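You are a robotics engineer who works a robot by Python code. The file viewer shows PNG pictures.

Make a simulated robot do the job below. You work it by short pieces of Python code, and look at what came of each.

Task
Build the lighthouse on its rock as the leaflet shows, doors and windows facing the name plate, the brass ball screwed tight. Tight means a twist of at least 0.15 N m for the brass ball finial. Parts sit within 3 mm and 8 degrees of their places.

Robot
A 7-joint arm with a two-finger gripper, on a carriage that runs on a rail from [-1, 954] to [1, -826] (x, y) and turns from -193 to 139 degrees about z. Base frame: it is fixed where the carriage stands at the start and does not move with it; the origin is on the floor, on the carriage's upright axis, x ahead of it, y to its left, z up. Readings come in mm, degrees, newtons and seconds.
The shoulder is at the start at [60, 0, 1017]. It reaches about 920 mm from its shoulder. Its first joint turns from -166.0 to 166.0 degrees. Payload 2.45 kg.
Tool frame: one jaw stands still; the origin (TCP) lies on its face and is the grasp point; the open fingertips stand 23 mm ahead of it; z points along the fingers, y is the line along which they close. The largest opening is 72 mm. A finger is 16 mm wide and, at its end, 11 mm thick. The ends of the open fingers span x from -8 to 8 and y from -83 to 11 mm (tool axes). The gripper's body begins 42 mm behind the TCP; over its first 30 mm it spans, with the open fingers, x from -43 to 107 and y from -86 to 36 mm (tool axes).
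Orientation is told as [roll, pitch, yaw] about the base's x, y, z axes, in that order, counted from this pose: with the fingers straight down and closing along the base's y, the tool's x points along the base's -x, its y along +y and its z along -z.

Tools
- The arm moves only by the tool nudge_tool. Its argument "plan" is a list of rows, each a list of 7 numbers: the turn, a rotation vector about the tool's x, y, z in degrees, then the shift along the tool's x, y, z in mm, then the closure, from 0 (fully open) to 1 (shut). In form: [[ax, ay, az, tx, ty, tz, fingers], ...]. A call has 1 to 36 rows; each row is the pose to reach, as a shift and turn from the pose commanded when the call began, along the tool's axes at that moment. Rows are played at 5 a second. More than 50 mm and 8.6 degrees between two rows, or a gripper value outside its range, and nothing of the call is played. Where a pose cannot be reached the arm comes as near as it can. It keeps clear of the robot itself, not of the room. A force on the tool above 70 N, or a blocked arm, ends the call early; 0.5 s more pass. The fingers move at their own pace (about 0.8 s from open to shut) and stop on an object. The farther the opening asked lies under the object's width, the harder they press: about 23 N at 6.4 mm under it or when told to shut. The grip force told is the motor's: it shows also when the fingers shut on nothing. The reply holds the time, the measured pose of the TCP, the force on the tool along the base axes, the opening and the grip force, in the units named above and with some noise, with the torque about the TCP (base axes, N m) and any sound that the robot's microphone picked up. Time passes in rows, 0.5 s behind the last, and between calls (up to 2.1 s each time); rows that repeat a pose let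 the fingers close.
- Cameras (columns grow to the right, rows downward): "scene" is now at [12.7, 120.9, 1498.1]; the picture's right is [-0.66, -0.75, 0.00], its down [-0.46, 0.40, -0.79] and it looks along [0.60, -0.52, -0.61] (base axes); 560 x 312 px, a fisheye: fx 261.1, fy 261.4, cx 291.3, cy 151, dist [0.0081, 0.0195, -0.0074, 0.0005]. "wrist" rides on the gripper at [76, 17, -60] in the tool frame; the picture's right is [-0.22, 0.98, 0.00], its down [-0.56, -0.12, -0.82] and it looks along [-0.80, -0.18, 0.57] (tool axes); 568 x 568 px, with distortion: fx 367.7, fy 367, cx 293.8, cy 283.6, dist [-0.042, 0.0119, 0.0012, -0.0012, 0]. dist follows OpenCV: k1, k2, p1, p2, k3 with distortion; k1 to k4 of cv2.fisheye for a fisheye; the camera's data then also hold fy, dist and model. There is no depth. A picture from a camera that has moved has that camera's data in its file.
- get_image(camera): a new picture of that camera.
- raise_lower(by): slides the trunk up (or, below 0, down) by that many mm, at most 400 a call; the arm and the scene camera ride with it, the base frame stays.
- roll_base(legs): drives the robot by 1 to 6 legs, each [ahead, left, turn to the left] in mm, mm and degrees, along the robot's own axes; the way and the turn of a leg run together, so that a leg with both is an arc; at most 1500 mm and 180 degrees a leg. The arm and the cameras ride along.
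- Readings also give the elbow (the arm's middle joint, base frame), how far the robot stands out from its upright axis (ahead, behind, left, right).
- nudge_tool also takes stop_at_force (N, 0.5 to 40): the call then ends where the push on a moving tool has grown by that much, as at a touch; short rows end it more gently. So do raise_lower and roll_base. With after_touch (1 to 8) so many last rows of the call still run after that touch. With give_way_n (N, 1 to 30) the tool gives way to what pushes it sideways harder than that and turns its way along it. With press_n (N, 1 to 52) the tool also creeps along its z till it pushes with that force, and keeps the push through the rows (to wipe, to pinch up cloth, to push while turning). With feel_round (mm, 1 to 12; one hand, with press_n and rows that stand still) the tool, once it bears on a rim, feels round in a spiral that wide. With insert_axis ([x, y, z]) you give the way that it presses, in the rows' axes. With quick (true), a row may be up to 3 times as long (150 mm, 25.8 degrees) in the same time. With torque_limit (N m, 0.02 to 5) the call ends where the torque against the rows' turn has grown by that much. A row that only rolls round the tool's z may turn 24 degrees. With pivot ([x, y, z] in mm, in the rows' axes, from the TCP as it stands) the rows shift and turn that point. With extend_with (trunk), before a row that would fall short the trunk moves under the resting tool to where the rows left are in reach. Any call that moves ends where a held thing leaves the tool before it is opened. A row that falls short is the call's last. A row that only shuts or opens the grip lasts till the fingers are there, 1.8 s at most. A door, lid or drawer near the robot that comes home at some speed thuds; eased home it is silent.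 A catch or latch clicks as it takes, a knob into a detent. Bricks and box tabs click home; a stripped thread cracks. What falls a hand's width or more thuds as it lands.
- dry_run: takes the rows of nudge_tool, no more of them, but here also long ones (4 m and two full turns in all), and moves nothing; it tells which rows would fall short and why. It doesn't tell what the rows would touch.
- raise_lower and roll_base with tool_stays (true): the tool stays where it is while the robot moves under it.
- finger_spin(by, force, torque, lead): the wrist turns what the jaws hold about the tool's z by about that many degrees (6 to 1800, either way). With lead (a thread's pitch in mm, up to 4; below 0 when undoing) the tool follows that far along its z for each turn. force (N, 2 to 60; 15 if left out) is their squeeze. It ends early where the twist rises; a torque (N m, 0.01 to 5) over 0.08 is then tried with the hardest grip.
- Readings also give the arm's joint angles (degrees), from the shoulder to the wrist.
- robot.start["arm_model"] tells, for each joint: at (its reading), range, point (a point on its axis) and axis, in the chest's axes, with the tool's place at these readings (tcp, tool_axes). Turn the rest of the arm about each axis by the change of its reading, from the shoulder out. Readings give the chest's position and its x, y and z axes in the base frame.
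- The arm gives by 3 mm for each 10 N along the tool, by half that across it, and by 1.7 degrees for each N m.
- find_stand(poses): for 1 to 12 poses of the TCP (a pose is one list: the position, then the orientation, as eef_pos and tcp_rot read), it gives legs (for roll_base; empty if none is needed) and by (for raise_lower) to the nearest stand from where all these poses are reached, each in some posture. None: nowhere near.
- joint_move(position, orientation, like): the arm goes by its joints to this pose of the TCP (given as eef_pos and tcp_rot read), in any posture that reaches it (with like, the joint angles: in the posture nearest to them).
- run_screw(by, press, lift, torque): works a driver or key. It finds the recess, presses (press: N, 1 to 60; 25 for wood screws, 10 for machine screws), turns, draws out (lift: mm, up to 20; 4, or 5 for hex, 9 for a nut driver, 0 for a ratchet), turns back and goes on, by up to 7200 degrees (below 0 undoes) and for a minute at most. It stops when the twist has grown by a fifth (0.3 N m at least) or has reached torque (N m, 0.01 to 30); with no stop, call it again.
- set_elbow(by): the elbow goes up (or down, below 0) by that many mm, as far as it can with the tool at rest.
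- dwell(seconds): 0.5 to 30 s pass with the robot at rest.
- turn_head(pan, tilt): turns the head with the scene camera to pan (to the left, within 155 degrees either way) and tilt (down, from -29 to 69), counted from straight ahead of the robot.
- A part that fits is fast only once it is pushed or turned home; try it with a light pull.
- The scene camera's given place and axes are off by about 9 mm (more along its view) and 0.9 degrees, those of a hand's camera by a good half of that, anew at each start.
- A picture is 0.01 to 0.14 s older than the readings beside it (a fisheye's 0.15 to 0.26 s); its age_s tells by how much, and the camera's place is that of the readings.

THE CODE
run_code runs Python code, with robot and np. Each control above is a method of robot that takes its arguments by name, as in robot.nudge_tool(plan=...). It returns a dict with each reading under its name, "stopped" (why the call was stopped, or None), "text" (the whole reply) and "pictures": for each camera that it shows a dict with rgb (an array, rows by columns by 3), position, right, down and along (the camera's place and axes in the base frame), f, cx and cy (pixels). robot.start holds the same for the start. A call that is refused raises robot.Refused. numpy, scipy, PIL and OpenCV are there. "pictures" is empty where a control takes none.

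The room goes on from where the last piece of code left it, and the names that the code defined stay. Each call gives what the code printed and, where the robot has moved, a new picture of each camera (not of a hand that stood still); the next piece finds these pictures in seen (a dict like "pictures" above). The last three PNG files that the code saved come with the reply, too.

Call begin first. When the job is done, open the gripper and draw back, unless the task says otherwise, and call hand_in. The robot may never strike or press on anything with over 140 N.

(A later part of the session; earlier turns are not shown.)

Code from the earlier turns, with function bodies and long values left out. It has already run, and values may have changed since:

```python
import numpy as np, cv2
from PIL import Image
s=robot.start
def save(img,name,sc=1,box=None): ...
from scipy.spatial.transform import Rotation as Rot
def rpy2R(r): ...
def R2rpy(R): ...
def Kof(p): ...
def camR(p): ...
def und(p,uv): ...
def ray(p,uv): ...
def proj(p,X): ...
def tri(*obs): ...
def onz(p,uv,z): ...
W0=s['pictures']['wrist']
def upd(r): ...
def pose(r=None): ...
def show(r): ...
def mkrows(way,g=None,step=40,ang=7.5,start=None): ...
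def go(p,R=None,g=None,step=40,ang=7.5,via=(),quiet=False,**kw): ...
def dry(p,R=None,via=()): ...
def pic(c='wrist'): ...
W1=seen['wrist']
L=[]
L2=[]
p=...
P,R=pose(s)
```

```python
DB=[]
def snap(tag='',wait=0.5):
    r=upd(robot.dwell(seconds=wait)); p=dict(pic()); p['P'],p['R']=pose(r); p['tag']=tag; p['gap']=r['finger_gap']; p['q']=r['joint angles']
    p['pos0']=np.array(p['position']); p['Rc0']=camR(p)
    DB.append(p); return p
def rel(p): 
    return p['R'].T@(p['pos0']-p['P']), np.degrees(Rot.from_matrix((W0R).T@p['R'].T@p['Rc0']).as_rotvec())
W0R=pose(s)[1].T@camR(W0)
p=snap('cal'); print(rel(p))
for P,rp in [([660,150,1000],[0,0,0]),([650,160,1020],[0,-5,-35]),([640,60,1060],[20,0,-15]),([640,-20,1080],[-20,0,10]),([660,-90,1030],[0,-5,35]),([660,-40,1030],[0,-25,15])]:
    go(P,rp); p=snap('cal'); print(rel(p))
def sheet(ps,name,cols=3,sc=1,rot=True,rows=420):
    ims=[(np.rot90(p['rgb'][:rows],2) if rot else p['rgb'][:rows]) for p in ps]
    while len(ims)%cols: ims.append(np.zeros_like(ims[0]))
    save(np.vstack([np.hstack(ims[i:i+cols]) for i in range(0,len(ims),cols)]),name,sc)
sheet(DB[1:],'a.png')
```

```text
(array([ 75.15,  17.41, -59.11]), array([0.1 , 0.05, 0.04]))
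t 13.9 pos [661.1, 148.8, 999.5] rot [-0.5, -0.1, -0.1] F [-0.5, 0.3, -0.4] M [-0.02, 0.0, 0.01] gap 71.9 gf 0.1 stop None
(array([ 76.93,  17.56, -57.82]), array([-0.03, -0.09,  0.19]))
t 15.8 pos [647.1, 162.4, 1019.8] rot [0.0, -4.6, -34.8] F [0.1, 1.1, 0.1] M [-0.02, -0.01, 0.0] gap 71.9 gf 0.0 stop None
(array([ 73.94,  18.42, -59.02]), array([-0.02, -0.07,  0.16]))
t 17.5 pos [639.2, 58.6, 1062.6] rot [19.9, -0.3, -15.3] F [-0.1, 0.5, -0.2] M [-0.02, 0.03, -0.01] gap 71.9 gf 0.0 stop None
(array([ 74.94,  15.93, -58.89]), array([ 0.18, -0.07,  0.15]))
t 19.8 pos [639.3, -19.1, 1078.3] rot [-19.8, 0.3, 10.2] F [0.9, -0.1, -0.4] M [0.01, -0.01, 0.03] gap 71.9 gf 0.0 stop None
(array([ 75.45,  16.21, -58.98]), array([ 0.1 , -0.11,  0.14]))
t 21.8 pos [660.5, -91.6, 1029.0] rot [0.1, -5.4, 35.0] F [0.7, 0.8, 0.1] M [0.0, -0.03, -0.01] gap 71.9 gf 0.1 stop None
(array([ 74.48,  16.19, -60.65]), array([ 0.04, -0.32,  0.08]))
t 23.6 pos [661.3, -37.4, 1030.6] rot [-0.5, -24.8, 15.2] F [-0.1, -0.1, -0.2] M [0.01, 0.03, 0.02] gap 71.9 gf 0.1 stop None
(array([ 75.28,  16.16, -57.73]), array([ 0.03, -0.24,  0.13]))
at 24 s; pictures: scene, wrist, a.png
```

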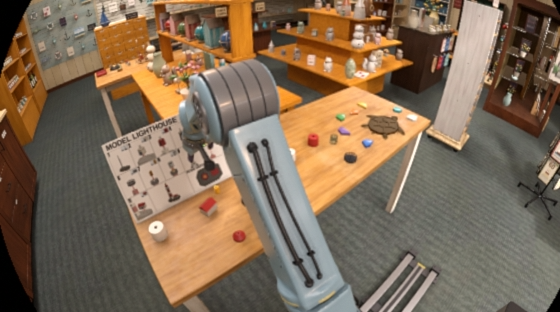

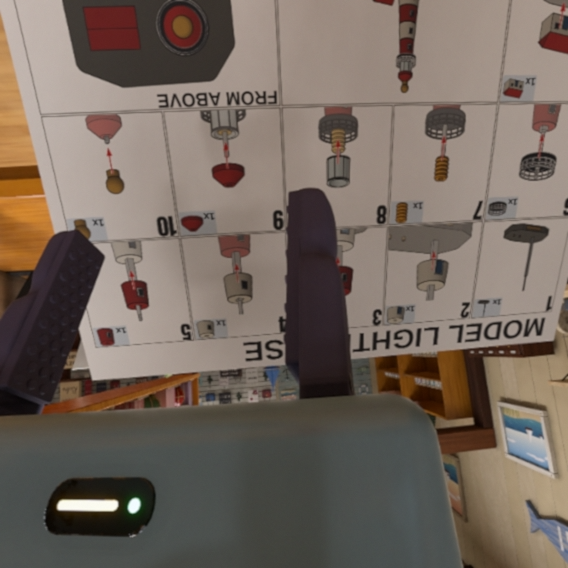

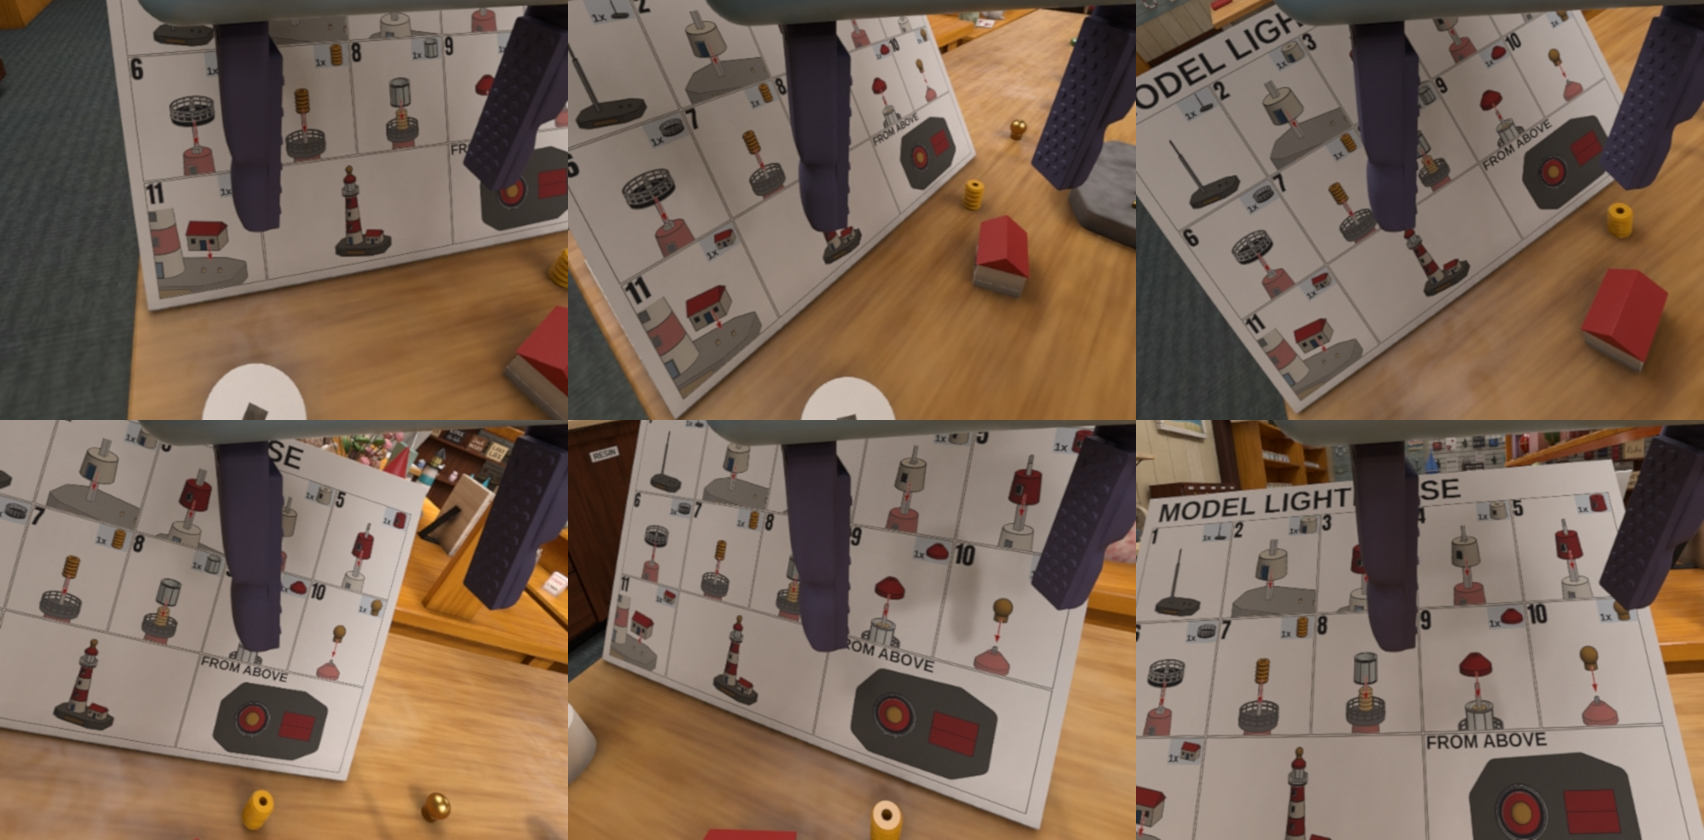

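```python
from scipy.optimize import least_squares
# leaflet plane rough
O=np.array([735,225,803.]); U=np.array([0,-1.,0]); V=np.array([140,0,257.]);V/=np.linalg.norm(V)
sc=2.0
gx,gy=np.meshgrid(np.arange(0,440*sc)/sc,np.arange(300*sc,0,-1)/sc)
XX=O+gx[...,None]*U+gy[...,None]*V
fm=np.full((568,568),255,np.uint8); fm[385:]=0
cv2.fillPoly(fm,[np.array([[280,180],[345,180],[362,400],[278,400]]),np.array([[50,222],[112,240],[50,420],[0,420],[0,295]])],0)
def rect(p):
    c=(XX-p['position'])@camR(p); n=c[...,:2]/c[...,2:]
    bad=(c[...,2]<=0)|(np.abs(n).max(-1)>1.0)
    uv=proj(p,XX.reshape(-1,3)).reshape(XX.shape[:2]+(2,)).astype(np.float32); uv[bad]=-10
    g=cv2.cvtColor(p['rgb'],cv2.COLOR_RGB2GRAY)
    return cv2.remap(g,uv[...,0],uv[...,1],cv2.INTER_CUBIC),cv2.remap(fm,uv[...,0],uv[...,1],cv2.INTER_NEAREST),uv
CAL=DB[:7]+L+L2+[W1]
RC=[rect(p) for p in CAL]
ref=13
pts=[]
tracks=[]
from scipy.ndimage import map_coordinates
for ri in (6,5,2):
    g,m,_=RC[ri]; me=cv2.erode(m,np.ones((45,45),np.uint8))
    cs=cv2.goodFeaturesToTrack(g,50,0.03,30,mask=me,blockSize=9).reshape(-1,2).astype(int)
    for x,y in cs:
        h=18;S=22
        if min(x,y)<h+S or x>g.shape[1]-h-S-1 or y>g.shape[0]-h-S-1: continue
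        T=g[y-h:y+h+1,x-h:x+h+1]; tr=[]
        for j,(g2,m2,uv) in enumerate(RC):
            cc=cv2.matchTemplate(g2[y-h-S:y+h+S+1,x-h-S:x+h+S+1],T,cv2.TM_CCOEFF_NORMED)
            iy,ix=np.unravel_index(cc.argmax(),cc.shape)
            if cc.max()<0.9 or min(ix,iy)==0 or max(ix,iy)==2*S: continue
            X,Y=x+ix-S,y+iy-S
            if m2[Y-h:Y+h+1,X-h:X+h+1].min()==0: continue
            dx=0.5*(cc[iy,ix-1]-cc[iy,ix+1])/(cc[iy,ix-1]-2*cc[iy,ix]+cc[iy,ix+1]); dy=0.5*(cc[iy-1,ix]-cc[iy+1,ix])/(cc[iy-1,ix]-2*cc[iy,ix]+cc[iy+1,ix])
            tr.append((j,[map_coordinates(uv[...,k],[[Y+dy],[X+dx]],order=1)[0] for k in (0,1)]))
        if len(tr)>=4: tracks.append(tr)
print(len(tracks),sum(map(len,tracks)))
def solveHE(tracks,poses,use):
    ti=[];ci=[];nn=[]
    k=0
    for tr in tracks:
        t2=[(j,uv) for j,uv in tr if j in use]
        if len(t2)<3: continue
        for j,uv in t2: ti.append(k);ci.append(j);nn.append(und(CAL[j],uv)[0])
        k+=1
    ti=np.array(ti);ci=np.array(ci);nn=np.array(nn);nh=np.c_[nn,np.ones(len(nn))]
    Ps=np.array([poses[j][0] for j in ci]);Rs=np.array([poses[j][1] for j in ci])
    def f(x,ret=False):
        o=Ps+Rs@x[:3];Rc=Rs@Rot.from_rotvec(np.radians(x[3:6])).as_matrix()
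        d=np.einsum('nij,nj->ni',Rc,nh);d/=np.linalg.norm(d,axis=1)[:,None]
        M=np.eye(3)-d[:,:,None]*d[:,None,:]
        A=np.zeros((k,3,3));b=np.zeros((k,3));np.add.at(A,ti,M);np.add.at(b,ti,np.einsum('nij,nj->ni',M,o))
        X=np.linalg.solve(A,b[...,None])[...,0]
        c=np.einsum('nij,ni->nj',Rc,X[ti]-o)
        e=(c[:,:2]/c[:,2:]-nn)*367
        return (e,X,ci) if ret else e.ravel()
    r=least_squares(f,np.zeros(6),loss='soft_l1',f_scale=0.4)
    e,X,_=f(r.x,True)
    print('x',r.x,'med err',np.median(np.linalg.norm(e,axis=1)),'before',np.median(np.linalg.norm(f(np.zeros(6),True)[0],axis=1)))
    print(' per view',np.array([np.median(np.linalg.norm(e[ci==j],axis=1)) for j in use]))
    return r.x
pp=[(np.array(p['position']),camR(p)) for p in CAL]
x1=solveHE(tracks,pp,list(range(14)))
x1b=solveHE(tracks,pp,list(range(7)))
t0=np.array([76,17,-60.])
pr=[(p['P']+p['R']@t0,p['R']@W0R) for p in CAL[:7]]
x2=solveHE(tracks,pr,list(range(7)))
```

```text
112 676
x [ 0.33 -0.08 -3.36 -0.54 -0.   -0.1 ] med err 0.9311436136623736 before 1.6879789799491283
 per view [2.71 0.97 1.34 0.44 1.13 0.89 1.12 1.26 0.49 2.55 3.46 1.69 0.65 0.85]
x [-1.38 -2.61 -3.58 -0.78  0.24 -0.14] med err 0.7217438859221589 before 1.156260820964786
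 per view [1.16 0.75 0.87 0.54 0.89 0.71 0.5 ]
x [-1.66 -3.54 -5.7  -0.83 -0.2  -0.29] med err 0.6617389007587358 before 1.4634860616019554
 per view [0.84 2.26 1.19 0.42 0.63 1.18 0.74]
at 24 s; pictures: none, as the robot has not moved
```

```python
for P,rp in [([660,-40,1080],[0,-25,15]),([690,-30,1040],[35,-20,0]),([690,60,1040],[-35,-20,0]),([660,100,1060],[0,10,0]),([680,170,1000],[0,-10,-50]),([690,60,1000],[0,-10,-20]),([680,-110,1000],[0,-10,45]),([620,0,1080],[0,0,0])]:
    go(P,rp,step=30,ang=6); p=snap('cal'); print(rel(p))
sheet(DB[7:],'a.png',cols=4,sc=0.8)
```

```text
t 24.9 pos [660.4, -42.6, 1080.0] rot [0.3, -25.1, 14.8] F [0.1, 0.6, -1.3] M [0.0, 0.0, -0.02] gap 71.9 gf 0.0 stop None
(array([ 76.04,  18.89, -58.16]), array([ 0.14, -0.11,  0.16]))
t 27.2 pos [689.8, -27.8, 1039.0] rot [35.2, -20.2, -0.1] F [-0.2, -0.7, -0.7] M [0.04, -0.02, 0.01] gap 71.9 gf 0.1 stop None
(array([ 76.5 ,  16.25, -59.75]), array([ 0.12, -0.19,  0.14]))
t 30.6 pos [689.1, 58.3, 1041.4] rot [-34.9, -19.9, -0.2] F [0.6, -0.5, 0.7] M [-0.03, -0.01, -0.02] gap 71.9 gf 0.0 stop None
(array([ 77.1 ,  17.48, -60.19]), array([ 0.11, -0.21,  0.08]))
t 33.1 pos [660.6, 99.6, 1060.1] rot [0.0, 10.1, 0.0] F [-0.6, 0.5, 0.4] M [0.02, 0.01, -0.03] gap 71.9 gf 0.1 stop None
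(array([ 76.89,  16.7 , -59.84]), array([ 0.03, -0.1 ,  0.08]))
t 35.8 pos [678.5, 170.8, 1000.3] rot [-0.1, -10.2, -49.9] F [-0.6, 0.1, -0.6] M [-0.01, -0.02, -0.01] gap 71.9 gf 0.1 stop None
(array([ 74.02,  18.31, -58.77]), array([-0.05, -0.19,  0.13]))
t 37.6 pos [689.7, 57.8, 999.4] rot [-0.1, -9.9, -19.9] F [-0.3, 0.7, 0.2] M [-0.02, 0.03, 0.01] gap 71.9 gf 0.0 stop None
(array([ 75.75,  17.45, -58.86]), array([-0.2 ,  0.02,  0.17]))
t 40.9 pos [679.9, -109.3, 999.1] rot [-0.1, -10.1, 44.8] F [-0.1, 0.9, -1.0] M [0.0, 0.03, -0.02] gap 71.9 gf 0.0 stop None
(array([ 75.5 ,  17.  , -58.78]), array([ 0.03, -0.04,  0.09]))
t 43.4 pos [618.7, -0.2, 1083.4] rot [-0.2, 0.1, 0.1] F [0.0, 0.5, 0.2] M [-0.01, -0.01, 0.0] gap 71.9 gf 0.0 stop None
(array([ 74.34,  15.96, -57.2 ]), array([ 0.02, -0.25,  0.27]))
at 44 s; pictures: scene, wrist, a.png
```

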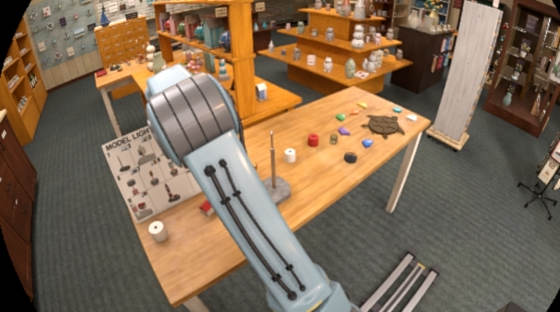

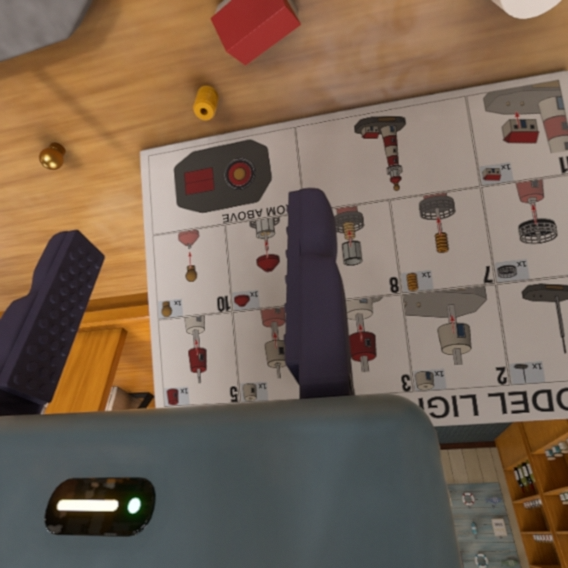

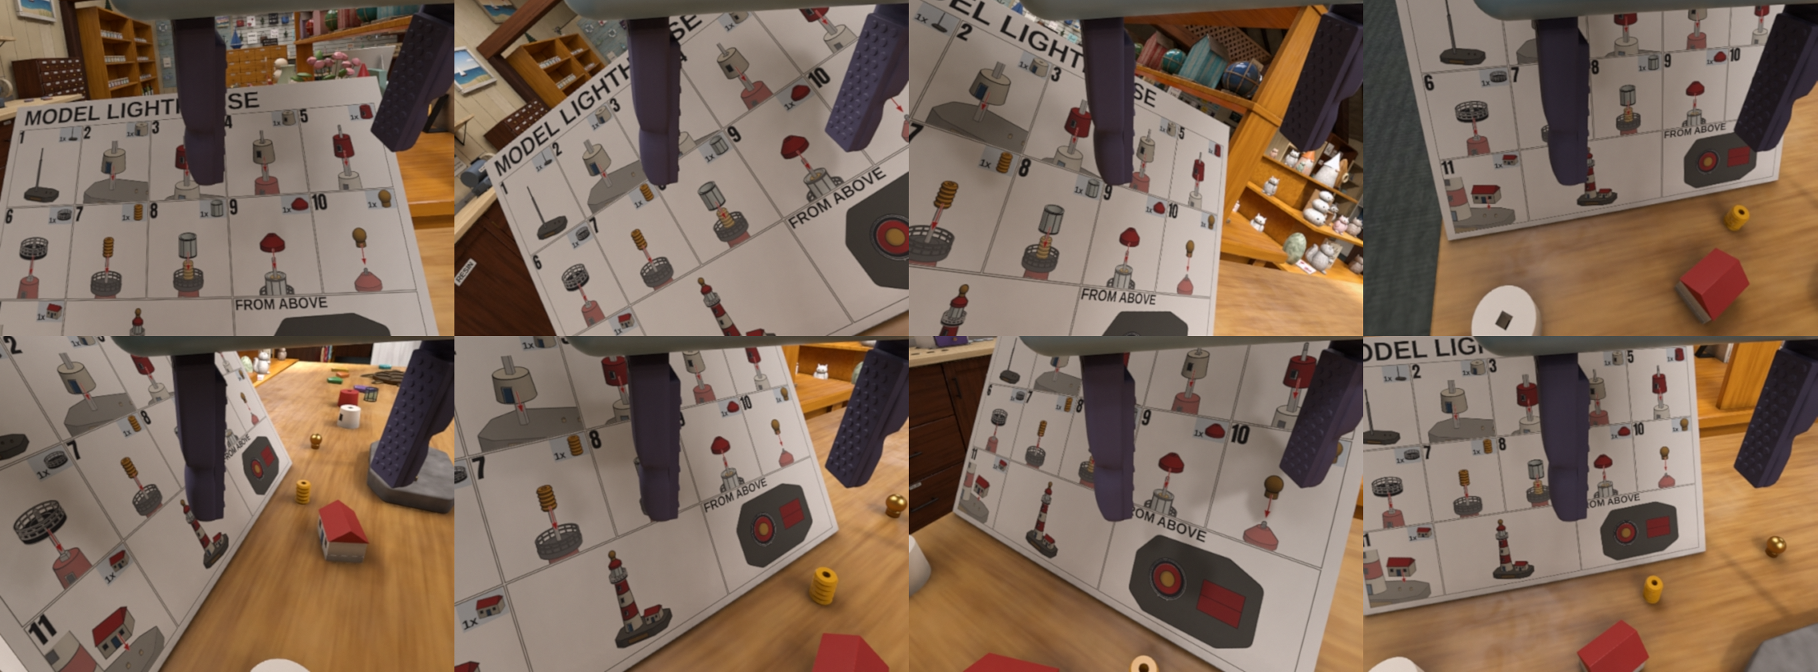

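```python
CAL=DB[:15]
RC=[rect(p) for p in CAL]
tracks=[]
for ri in (6,5,2,12):
    g,m,_=RC[ri]; me=cv2.erode(m,np.ones((45,45),np.uint8))
    cs=cv2.goodFeaturesToTrack(g,45,0.03,30,mask=me,blockSize=9).reshape(-1,2).astype(int)
    for x,y in cs:
        h=18;S=22
        if min(x,y)<h+S or x>g.shape[1]-h-S-1 or y>g.shape[0]-h-S-1: continue
        T=g[y-h:y+h+1,x-h:x+h+1]; tr=[]
        for j,(g2,m2,uv) in enumerate(RC):
            cc=cv2.matchTemplate(g2[y-h-S:y+h+S+1,x-h-S:x+h+S+1],T,cv2.TM_CCOEFF_NORMED)
            iy,ix=np.unravel_index(cc.argmax(),cc.shape)
            if cc.max()<0.9 or min(ix,iy)==0 or max(ix,iy)==2*S: continue
            X,Y=x+ix-S,y+iy-S
            if m2[Y-h:Y+h+1,X-h:X+h+1].min()==0: continue
            dx=0.5*(cc[iy,ix-1]-cc[iy,ix+1])/(cc[iy,ix-1]-2*cc[iy,ix]+cc[iy,ix+1]); dy=0.5*(cc[iy-1,ix]-cc[iy+1,ix])/(cc[iy-1,ix]-2*cc[iy,ix]+cc[iy+1,ix])
            tr.append((j,[map_coordinates(uv[...,k],[[Y+dy],[X+dx]],order=1)[0] for k in (0,1)]))
        if len(tr)>=4: tracks.append(tr)
N=len(CAL)
ti=np.array([k for k,tr in enumerate(tracks) for _ in tr]);ci=np.array([j for tr in tracks for j,_ in tr]);nn=np.array([und(CAL[j],uv)[0] for tr in tracks for j,uv in tr]);nh=np.c_[nn,np.ones(len(nn))];K=len(tracks)
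print(K,len(ti),np.bincount(ci))
Ps=np.array([p['pos0'] for p in CAL]);Rs=np.array([p['Rc0'] for p in CAL])
def fb(x,ret=False):
    x=x.reshape(N,6);oo=Ps+np.einsum('nij,nj->ni',Rs,x[:,:3]);RR=Rs@Rot.from_rotvec(np.radians(x[:,3:])).as_matrix()
    o=oo[ci];Rc=RR[ci]
    d=np.einsum('nij,nj->ni',Rc,nh);d/=np.linalg.norm(d,axis=1)[:,None]
    M=np.eye(3)-d[:,:,None]*d[:,None,:]
    A=np.zeros((K,3,3));b=np.zeros((K,3));np.add.at(A,ti,M);np.add.at(b,ti,np.einsum('nij,nj->ni',M,o))
    X=np.linalg.solve(A,b[...,None])[...,0]
    c=np.einsum('nij,ni->nj',Rc,X[ti]-o); e=(c[:,:2]/c[:,2:]-nn)*367
    if ret: return e,X,oo,RR
    return np.r_[e.ravel(),(x*[.02,.02,.02,.1,.1,.1]).ravel()]
rb=least_squares(fb,np.zeros(N*6),loss='soft_l1',f_scale=0.2,max_nfev=30)
e,X,oo,RR=fb(rb.x,True);print('med',np.median(np.linalg.norm(e,axis=1)))
def fitsrc(Ps_,Rs_,scale=True):
    def f(x):
        G=Rot.from_rotvec(np.radians(x[9:12])).as_matrix();c=oo.mean(0)
        o2=(oo-c)@G.T*(1+(x[12]/100 if scale else 0))+c+x[6:9];R2=G@RR
        o=Ps_+Rs_@x[:3];Rc=Rs_@Rot.from_rotvec(np.radians(x[3:6])).as_matrix()
        return np.c_[o2-o,5*np.degrees(Rot.from_matrix(R2@Rc.transpose(0,2,1)).as_rotvec())].ravel()
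    r=least_squares(f,np.zeros(13)); res=f(r.x).reshape(-1,6)/[1,1,1,5,5,5]
    print('x',r.x,'rms',res.std(0)); print(res); return r.x
xa=fitsrc(Ps,Rs)
xb=fitsrc(np.array([p['P']+p['R']@t0 for p in CAL]),np.array([p['R']@W0R for p in CAL]))
```

```text
163 1345 [ 28  35  77 110  84 101 125 130  88  95  80  58 114  90 130]
med 0.05464515549963009
x [ 1.31 -0.12 -4.14 -0.51 -0.24 -0.1  -3.08  1.79  1.68 -0.22 -0.39 -0.2   1.03] rms [0.59 0.69 0.46 0.05 0.07 0.07]
[[-0.5  -1.03  0.27 -0.03  0.1  -0.11]
 [ 0.91  0.45  0.19 -0.13  0.05 -0.12]
 [-0.82 -0.12  0.38  0.03  0.12 -0.04]
 [-0.73  0.84  0.24 -0.02 -0.11  0.05]
 [ 0.53  0.22 -0.24  0.02 -0.04  0.01]
 [-0.32  0.54 -0.39  0.08  0.01  0.11]
 [-1.06 -0.3   0.44  0.04 -0.03  0.01]
 [ 0.3  -1.25  0.15 -0.04 -0.07 -0.02]
 [ 0.13 -0.47 -0.48  0.05 -0.03  0.11]
 [ 1.07 -1.   -0.41 -0.04 -0.08  0.06]
 [ 0.03  0.64 -1.21  0.01 -0.1  -0.02]
 [-0.02  0.03 -0.02  0.08  0.02 -0.  ]
 [ 0.19  0.48  0.63  0.04  0.09 -0.04]
 [ 0.23 -0.19  0.01  0.02  0.05 -0.03]
 [ 0.07  1.15  0.46 -0.   -0.01  0.08]]
x [ 1.87 -0.39 -5.01 -0.42 -0.42  0.07 -4.51  2.47  2.86 -0.2  -0.33 -0.26  1.38] rms [0.73 0.65 0.64 0.05 0.07 0.07]
[[-0.07 -0.26  0.37 -0.04  0.15  0.09]
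 [-0.63  1.36 -1.09 -0.07 -0.02 -0.12]
 [ 0.71  0.09  0.59 -0.    0.07 -0.  ]
 [-0.74 -0.06 -0.27  0.07 -0.04  0.11]
 [ 0.6  -0.88  0.44  0.06  0.05  0.02]
 [ 0.75  0.61  1.33 -0.01 -0.04 -0.04]
 [ 0.01 -0.84 -0.17  0.02 -0.03 -0.11]
 [-0.12  0.6  -0.21 -0.01  0.03 -0.02]
 [-0.71 -1.07 -0.49  0.04  0.06  0.07]
 [-0.63 -0.39  0.62 -0.1   0.02 -0.03]
 [-1.46  0.49 -0.2   0.01 -0.09  0.04]
 [ 1.26 -0.5   0.07 -0.05  0.05 -0.06]
 [-0.08  0.64  0.45 -0.03 -0.15  0.06]
 [ 0.18  0.25 -0.28  0.08  0.05  0.07]
 [ 0.92 -0.03 -1.17  0.05 -0.03 -0.1 ]]
at 44 s; pictures: none, as the robot has not moved
```

```python
rels=[rel(p) for p in CAL]
tN=np.mean([a for a,b in rels],0); RN=W0R@Rot.from_rotvec(np.radians(np.mean([b for a,b in rels],0))).as_matrix()
print(tN)
def avgcam(p):
    o=(p['pos0']+p['P']+p['R']@tN)/2
    Rc=Rot.from_matrix(np.array([p['Rc0'],p['R']@RN])).mean().as_matrix(); return o,Rc
av=[avgcam(p) for p in CAL]
xc=fitsrc(np.array([a for a,b in av]),np.array([b for a,b in av]))
HE={'t':tN+RN@xc[:3],'R':RN@Rot.from_rotvec(np.radians(xc[3:6])).as_matrix()}
print(HE)
def fix(p):
    o,Rc=avgcam(p); Rt=Rc@RN.T; Pt=o-Rt@tN
    p['Pt'],p['Rt']=Pt,Rt
    p['position']=Pt+Rt@HE['t']; M=Rt@HE['R']; p['right'],p['down'],p['along']=M.T
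    return p
_snap=snap
def snap(tag='',wait=0.5): return fix(_snap(tag,wait))
for p in DB: fix(p)
def toolcam():
    d=dict(W0); d['position']=HE['t']; d['right'],d['down'],d['along']=HE['R'].T; return d
TC=toolcam()
im=cv2.resize(DB[-1]['rgb'],None,fx=3,fy=3,interpolation=cv2.INTER_CUBIC)
def dr(im,p,pts,sc,col=(0,255,0),closed=False,off=(0,0)):
    uv=(proj(p,pts)-off+.5)*sc-.5
    cv2.polylines(im,[np.round(uv*16).astype(np.int32)],closed,col,1,cv2.LINE_AA,4)
for y in (0,-71.9): dr(im,TC,[[8,y,-30],[8,y,23],[-8,y,23],[-8,y,-30]],3); dr(im,TC,[[8,y,0],[-8,y,0]],3)
save(im[400:1300,:1200],'a.png')
```

```text
[ 75.49  17.06 -58.92]
x [ 1.5   0.05 -5.09 -0.49 -0.27 -0.08 -3.79  2.13  2.27 -0.21 -0.36 -0.23  1.2 ] rms [0.42 0.54 0.36 0.04 0.06 0.05]
[[-0.28 -0.65  0.32 -0.03  0.13 -0.01]
 [ 0.14  0.9  -0.45 -0.1   0.01 -0.12]
 [-0.05 -0.02  0.49  0.01  0.09 -0.02]
 [-0.74  0.39 -0.01  0.02 -0.07  0.08]
 [ 0.57 -0.33  0.1   0.04  0.01  0.02]
 [ 0.22  0.58  0.47  0.04 -0.01  0.04]
 [-0.52 -0.57  0.14  0.03 -0.03 -0.05]
 [ 0.09 -0.33 -0.03 -0.03 -0.02 -0.02]
 [-0.29 -0.77 -0.49  0.04  0.01  0.09]
 [ 0.22 -0.69  0.11 -0.07 -0.03  0.01]
 [-0.71  0.57 -0.71  0.01 -0.09  0.01]
 [ 0.62 -0.24  0.03  0.02  0.04 -0.03]
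 [ 0.06  0.56  0.54  0.01 -0.03  0.01]
 [ 0.2   0.03 -0.14  0.05  0.05  0.02]
 [ 0.49  0.56 -0.35  0.02 -0.02 -0.01]]
{'t': array([ 79.2 ,  19.43, -61.87]), 'R': array([[-0.22, -0.55, -0.8 ],
       [ 0.98, -0.12, -0.18],
       [ 0.  , -0.82,  0.57]])}
at 44 s; pictures: a.png
```

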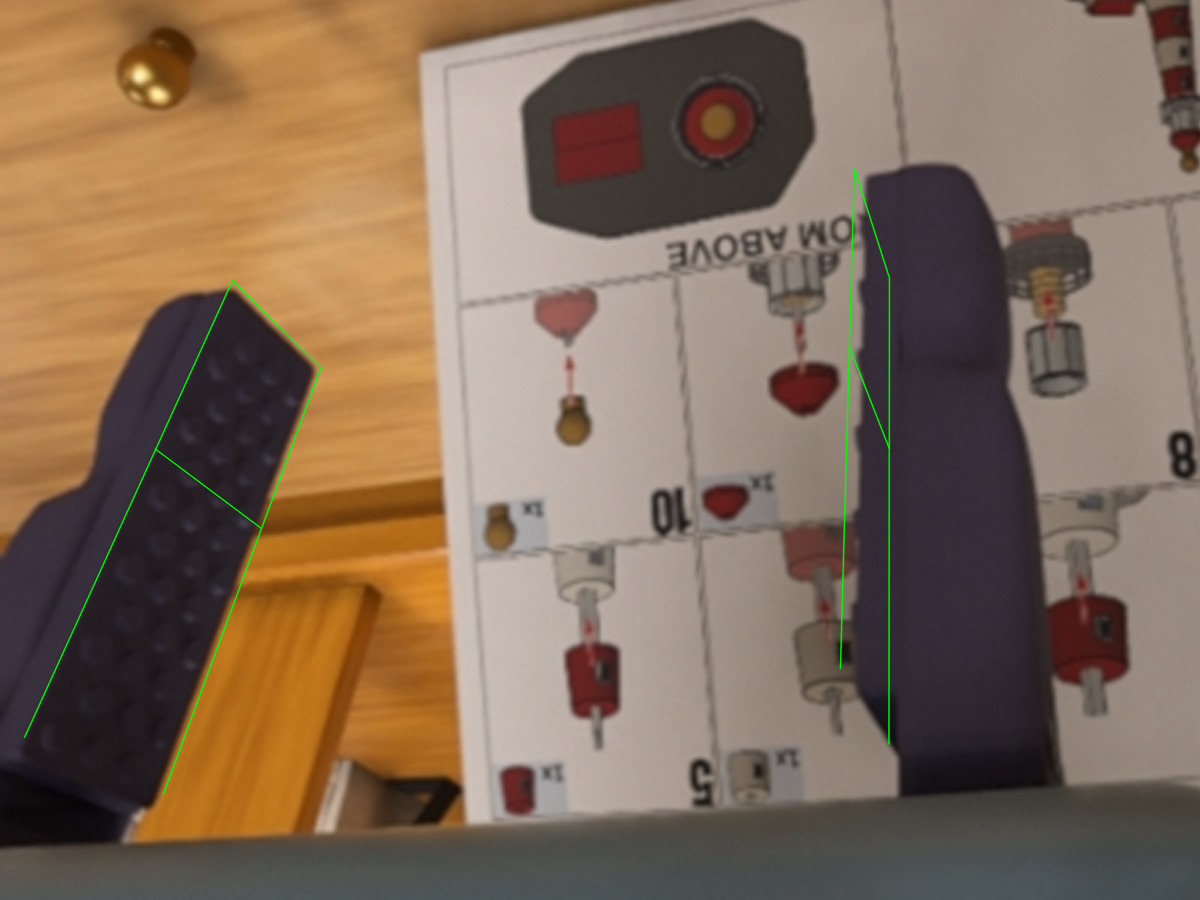

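```python
def lookP(X,rp,dist,uv=(200,140)):
    R=rpy2R(rp); o,d=ray(TC,uv); return np.array(X,float)-R@(o+d*dist)
def crop(p,X,h=70,sc=4,rot=False):
    u,v=proj(p,X)[0]; x0,y0=int(u)-h,int(v)-h
    big=cv2.copyMakeBorder(p['rgb'],300,300,300,300,cv2.BORDER_CONSTANT)
    im=cv2.resize(big[y0+300:y0+300+2*h,x0+300:x0+300+2*h],None,fx=sc,fy=sc,interpolation=cv2.INTER_CUBIC)
    return im,(x0,y0)
def ticks(im,off,sc,step=20):
    H,W=im.shape[:2]
    for u in range(-(-off[0]//step)*step,off[0]+W//sc,step):
        x=int((u-off[0]+.5)*sc); cv2.line(im,(x,0),(x,8),(0,255,255),1); cv2.putText(im,str(u),(x-12,20),0,0.38,(0,255,255),1,cv2.LINE_AA)
    for v in range(-(-off[1]//step)*step,off[1]+H//sc,step):
        y=int((v-off[1]+.5)*sc); cv2.line(im,(0,y),(8,y),(0,255,255),1); cv2.putText(im,str(v),(10,y+4),0,0.38,(0,255,255),1,cv2.LINE_AA)
def crops(ps,X,name,h=70,sc=4,curves=(),cols=3,gam=1.0):
    ims=[]
    for p in ps:
        im,off=crop(p,X,h,sc)
        if gam!=1: im=(255*(im/255.)**gam).astype(np.uint8)
        for c in curves: dr(im,p,c,sc,off=off)
        ticks(im,off,sc); ims.append(im)
    cols=min(cols,len(ims))
    while len(ims)%cols: ims.append(np.zeros_like(ims[0]))
    Image.fromarray(np.vstack([np.hstack(ims[i:i+cols]) for i in range(0,len(ims),cols)])).save(name)
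X=[638,165,825]
vs=[]
for rp in ([0,0,0],[0,0,-70],[0,0,70]):
    P=lookP(X,rp,230); print(P); 
    go(P,rp,step=35,ang=7); vs.append(snap('w1'))
V={'w1':vs}
crops(vs,X,'a.png')
```

```text
[607.51 226.15 948.53]
t 45.9 pos [609.0, 225.2, 944.8] rot [0.3, -0.2, 0.0] F [-0.9, 0.1, 0.3] M [0.08, -0.02, -0.03] gap 71.9 gf 0.1 stop None
[685.03 214.57 948.53]
t 48.9 pos [683.9, 216.1, 952.0] rot [-0.3, -0.2, -70.1] F [0.8, 0.5, -0.2] M [-0.02, 0.0, 0.0] gap 71.9 gf 0.1 stop None
[570.11 157.26 948.53]
t 54.1 pos [572.0, 157.1, 947.5] rot [-0.1, -0.2, 69.8] F [0.4, -0.5, 1.4] M [0.0, -0.01, -0.01] gap 71.9 gf 0.0 stop None
at 55 s; pictures: scene, wrist, a.png
```

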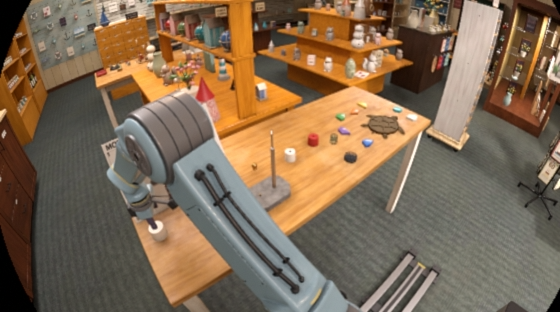

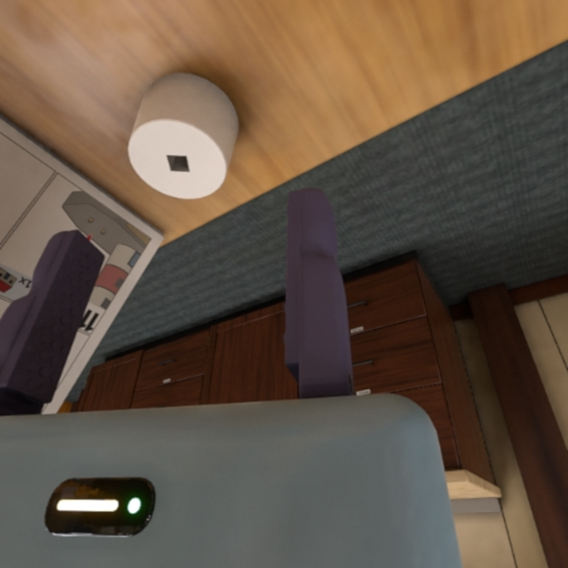

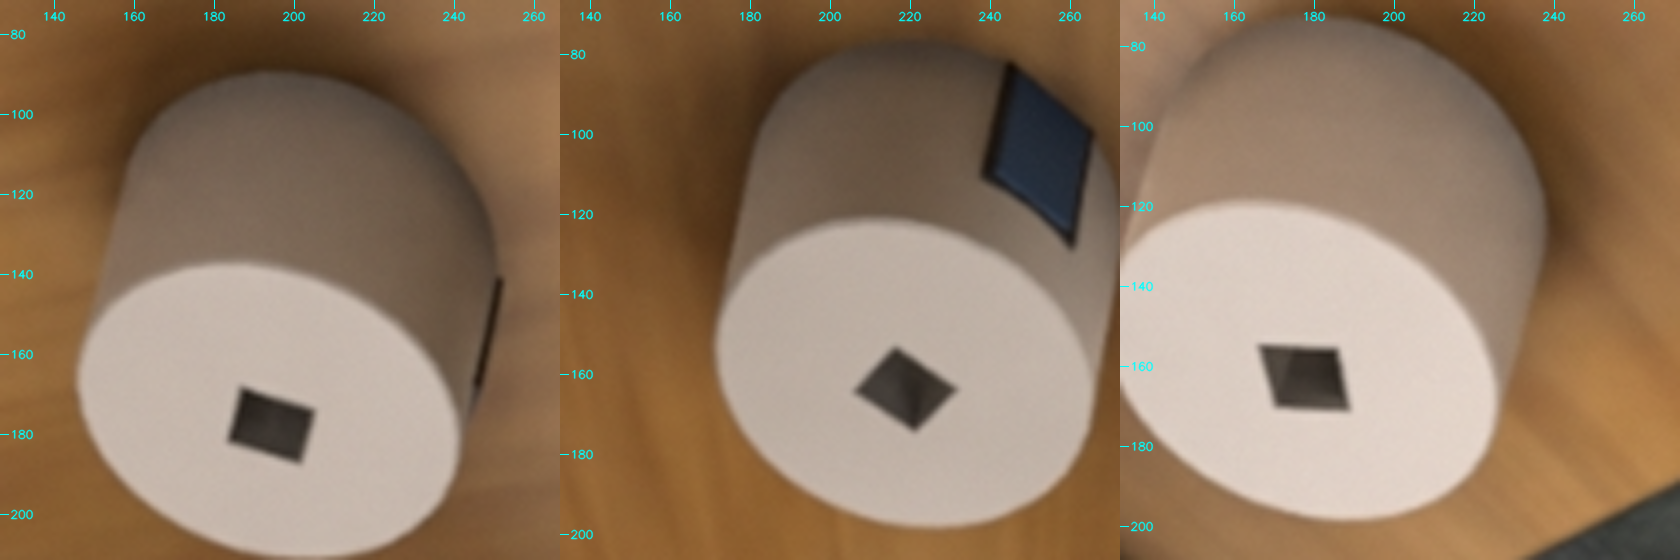

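```python
def circ(c,r,n=60,a0=0,a1=360,Rm=None):
    a=np.radians(np.linspace(a0,a1,n)); q=np.c_[r*np.cos(a),r*np.sin(a),0*a]
    return np.array(c)+(q if Rm is None else q@Rm.T)
def sq(c,w,ang,n=5,Rm=None,full=False):
    out=[]
    for k in range(4):
        a=np.radians(ang+90*k); nrm=np.array([np.cos(a),np.sin(a),0]); t=np.array([-np.sin(a),np.cos(a),0])
        q=nrm*w/2+np.linspace(-1,1,n)[:,None]*t*w*(0.5 if full else 0.3)
        out.append(np.array(c)+(q if Rm is None else q@Rm.T))
    return out
def edges(p,curve,rng,minmag=3,pol=0):
    uv=proj(p,curve); t=np.gradient(uv,axis=0); t/=np.linalg.norm(t,axis=1)[:,None]+1e-9; n=np.c_[t[:,1],-t[:,0]]
    ss=np.arange(-rng-1,rng+1.01,0.25); q=uv[:,None,:]+ss[None,:,None]*n[:,None,:]
    if 'fl' not in p: p['fl']=cv2.GaussianBlur(p['rgb'].astype(np.float32),(0,0),0.6)
    pr=np.stack([map_coordinates(p['fl'][...,k],[q[...,1],q[...,0]],order=3,mode='nearest',prefilter=False) for k in range(3)],-1)
    gv=(pr[:,4:]-pr[:,:-4]); g=np.linalg.norm(gv,axis=-1); s2=ss[2:-2]
    if pol: g=g*(gv.sum(-1)*pol>0)
    i=g.argmax(1); ok=(i>0)&(i<g.shape[1]-1)&(g.max(1)>minmag)&(uv>2).all(1)&(uv<565).all(1)
    i=np.clip(i,1,g.shape[1]-2);k=np.arange(len(i))
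    d=0.5*(g[k,i-1]-g[k,i+1])/(g[k,i-1]-2*g[k,i]+g[k,i+1]-1e-9)
    return uv+(s2[i]+np.clip(d,-1,1)*0.25)[:,None]*n,n,ok
def efit(ps,model,x0,rngs=(6,3,2),prior=None,verbose=True,minmag=3):
    x=np.array(x0,float)
    for rng in rngs:
        E=[[edges(p,c,rng,minmag) for c in model(x,p)] for p in ps]
        def f(y):
            out=[]
            for p,Ep in zip(ps,E):
                for c,(q,n,ok) in zip(model(y,p),Ep): out.append(((proj(p,c)-q)*n).sum(1)[ok])
            if prior is not None: out.append(np.atleast_1d(prior(y)))
            return np.concatenate(out)
        r=least_squares(f,x,loss='cauchy',f_scale=max(0.4,rng/5)); x=r.x
    if verbose: print('fit',x,'med',np.round(np.median(np.abs(r.fun)),2),'n',len(r.fun))
    return x
vs=V['w1']
c,res=tri((vs[0],(194.5,177.5)),(vs[1],(219,164)),(vs[2],(177.5,163)));print(c,res)
x=efit(vs,lambda x,p:[circ(x[:3],x[3])],list(c)+[26])
for p,cs in zip(vs,([(186.7,168),(205.3,174),(202,187.5),(183.3,182)],[(216.5,153),(232,164),(221,174.5),(206,164)],[(166,155),(186,155.5),(189,171),(170.3,170)])):
    q=np.array([onz(p,u,x[2]) for u in cs]); d=np.roll(q,-1,0)-q; print(q.mean(0),np.linalg.norm(d,axis=1),np.degrees(np.arctan2(d[:,1],d[:,0]))%90)
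```

```text
[648.94 161.09 842.12] [0.43 0.22 0.61]
fit [648.98 161.2  842.11  25.95] med 0.3 n 179
[648.78 161.15 842.11] [10.24 10.32 10.62 10.53] [53.4  55.79 54.59 53.68]
[648.66 161.11 842.11] [10.47 10.44 10.37 10.23] [53.01 52.19 51.87 52.72]
[649.51 161.15 842.11] [10.73 10.33 10.38  9.96] [54.89 52.79 52.84 54.81]
at 55 s; pictures: none, as the robot has not moved
```

```python
OBJ={'w1':dict(c=x[:3].copy(),r=x[3],ang=53.5)}
def facing(p,c): 
    d=p['position']-np.array(c); return np.degrees(np.arctan2(d[1],d[0]))
def botfit(vs,c,z0,r0):
    return efit(vs,lambda x,p:[circ([c[0],c[1],x[0]],x[1],30,facing(p,c)-75,facing(p,c)+75)],[z0,r0],rngs=(5,3,2))
xb=botfit(vs,x,798,28.5)
crops(vs,x[:3]-[0,0,20],'a.png',curves=[circ(x[:3],x[3]),circ([x[0],x[1],xb[0]],xb[1])])
def survey(name,X,rps,dist=230,uv=(200,140),zmin=None):
    vs=[]
    for rp in rps:
        P=lookP(X,rp,dist,uv); go(P,rp,step=35,ang=7.5); vs.append(snap(name))
    V[name]=vs; return vs
X=[640,-35,820]
vs=survey('house',X,([0,0,45],[0,0,-10],[0,0,-65]))
crops(vs,X,'b.png')
```

```text
Traceback (most recent call last):
  File "code15", line 6, in botfit
    return efit(vs,lambda x,p:[circ([c[0],c[1],x[0]],x[1],30,facing(p,c)-75,facing(p,c)+75)],[z0,r0],rngs=(5,3,2))
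  File "code14", line 26, in efit
    E=[[edges(p,c,rng,minmag) for c in model(x,p)] for p in ps]
                                       ~~~~~^^^^^
  File "code15", line 6, in <lambda>
    return efit(vs,lambda x,p:[circ([c[0],c[1],x[0]],x[1],30,facing(p,c)-75,facing(p,c)+75)],[z0,r0],rngs=(5,3,2))
                                                             ~~~~~~^^^^^
  File "code15", line 4, in facing
    d=p['position']-np.array(c); return np.degrees(np.arctan2(d[1],d[0]))
      ~~~~~~~~~~~~~^~~~~~~~~~~~
ValueError: operands could not be broadcast together with shapes (3,) (4,)
at 55 s; pictures: none, as the robot has not moved
```

```python
def facing(p,c): 
    d=p['position'][:2]-np.array(c)[:2]; return np.degrees(np.arctan2(d[1],d[0]))
xb=botfit(vs,x,798,28.5)
crops(vs,x[:3]-[0,0,20],'a.png',curves=[circ(x[:3],x[3]),circ([x[0],x[1],xb[0]],xb[1])])
def survey(name,X,rps,dist=230,uv=(200,140),zmin=None):
    vs=[]
    for rp in rps:
        P=lookP(X,rp,dist,uv); go(P,rp,step=35,ang=7.5); vs.append(snap(name))
    V[name]=vs; return vs
X=[640,-35,820]
vs=survey('house',X,([0,0,45],[0,0,-10],[0,0,-65]))
crops(vs,X,'b.png')
```

```text
fit [801.33  29.  ] med 0.24 n 86
t 56.0 pos [576.0, -15.3, 943.0] rot [0.1, 0.0, 45.2] F [-0.4, 1.0, 0.0] M [-0.01, 0.02, -0.02] gap 71.9 gf 0.0 stop None
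t 58.5 pos [621.6, 32.6, 944.2] rot [0.1, 0.0, -10.3] F [-0.6, 0.0, -0.8] M [-0.02, -0.01, 0.0] gap 71.9 gf 0.0 stop None
t 60.9 pos [682.0, 17.4, 942.9] rot [-0.2, 0.0, -65.1] F [-1.0, 0.2, 0.2] M [0.03, -0.03, -0.01] gap 71.9 gf 0.0 stop None
at 61 s; pictures: scene, wrist, a.png, b.png
```

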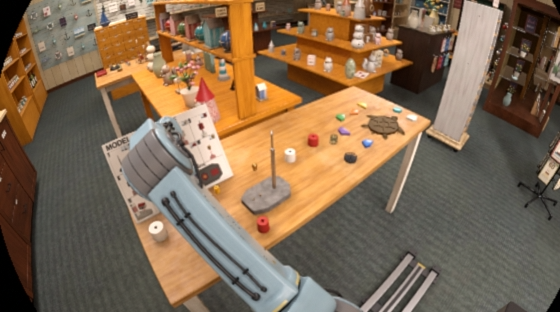

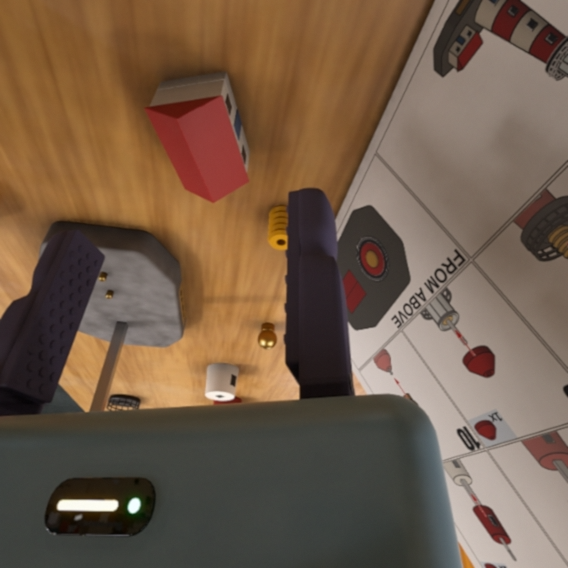

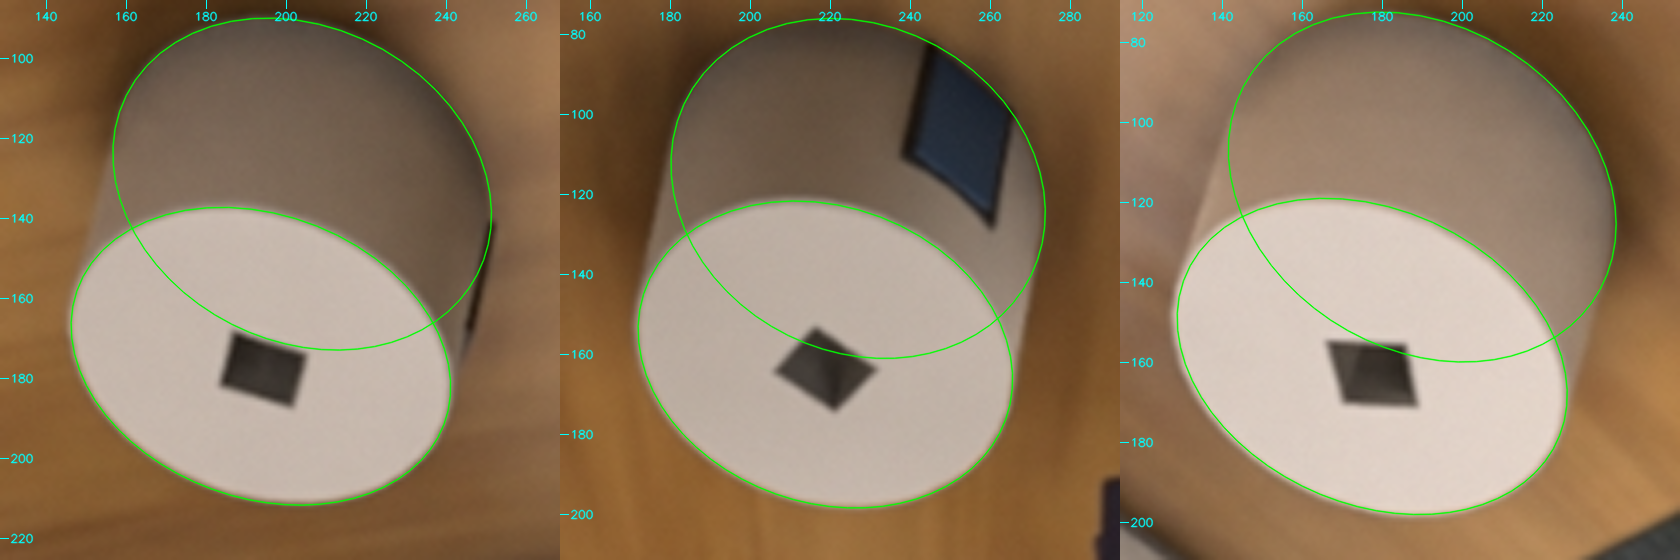

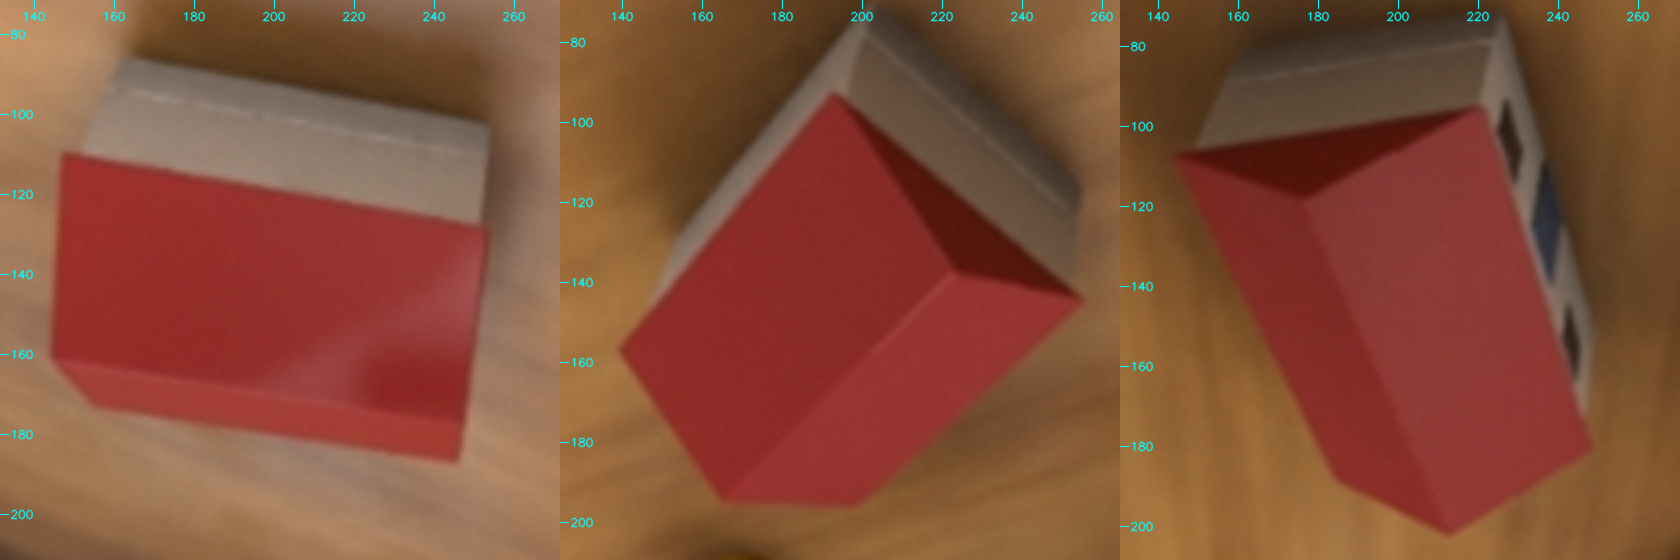

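```python
ROD=np.array([553,-268.])
def boxd(Q,lo,hi): return np.linalg.norm(np.maximum(0,np.maximum(np.array(lo)-Q,Q-np.array(hi))),axis=1)
OBST={'rod':np.c_[np.full(50,ROD[0]),np.full(50,ROD[1]),np.linspace(825,1068,50)],
      'leaf':np.array([[730+150*f,y,803+258*f] for f in np.linspace(0,1,14) for y in np.linspace(-200,220,22)])}
def clear(P,R,fingers=True):
    out={}
    for k,Q in OBST.items():
        q=(Q-P)@R
        d=min(boxd(q,[-43,-86,-72],[107,36,-42]).min(),boxd(q,[-55,-90,-230],[110,55,-72]).min())
        if fingers: d=min(d,boxd(q,[-8,-86,-42],[8,14,23]).min())
        out[k]=d
    return out
def pathclear(way,fingers=True):
    P0,R0_=pose(); best={}
    for r in mkrows(way,0,10,3):
        c=clear(P0+R0_@np.array(r[3:6]),R0_@Rot.from_rotvec(np.radians(r[:3])).as_matrix(),fingers)
        for k in c: best[k]=min(best.get(k,1e9),c[k])
    return best
def sgo(P,rp,lim=25,via=(),**kw):
    way=[(np.array(a,float),rpy2R(b) if b is not None else None) for a,b in via]+[(np.array(P,float),rpy2R(rp))]
    c=pathclear(way); assert min(c.values())>lim,c
    return go(P,rp,via=via,**kw)
def survey(name,X,rps,dist=230,uv=(200,140)):
    vs=[]
    for rp in rps:
        P=lookP(X,rp,dist,uv); sgo(P,rp,step=35,ang=7.5); vs.append(snap(name))
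    V[name]=vs; return vs
X=[465,-100,820]
vs=survey('roofred',X,([0,0,-90],[0,0,-20],[0,0,50]),dist=240,uv=(200,130))
sheet(vs,'a.png',rot=False,rows=300)
```

```text
t 63.1 pos [527.6, -69.1, 955.1] rot [0.2, -0.1, -90.0] F [0.1, -0.6, -0.1] M [0.02, 0.01, -0.04] gap 71.9 gf 0.1 stop None
t 65.9 pos [457.7, -28.8, 953.7] rot [-0.2, -0.3, -19.9] F [0.4, -0.6, 1.2] M [0.03, 0.0, -0.02] gap 71.9 gf 0.1 stop None
t 68.9 pos [397.3, -83.7, 954.9] rot [0.0, -0.3, 50.1] F [-0.3, -1.4, 0.5] M [0.02, 0.0, -0.02] gap 71.9 gf 0.1 stop None
at 69 s; pictures: scene, wrist, a.png
```

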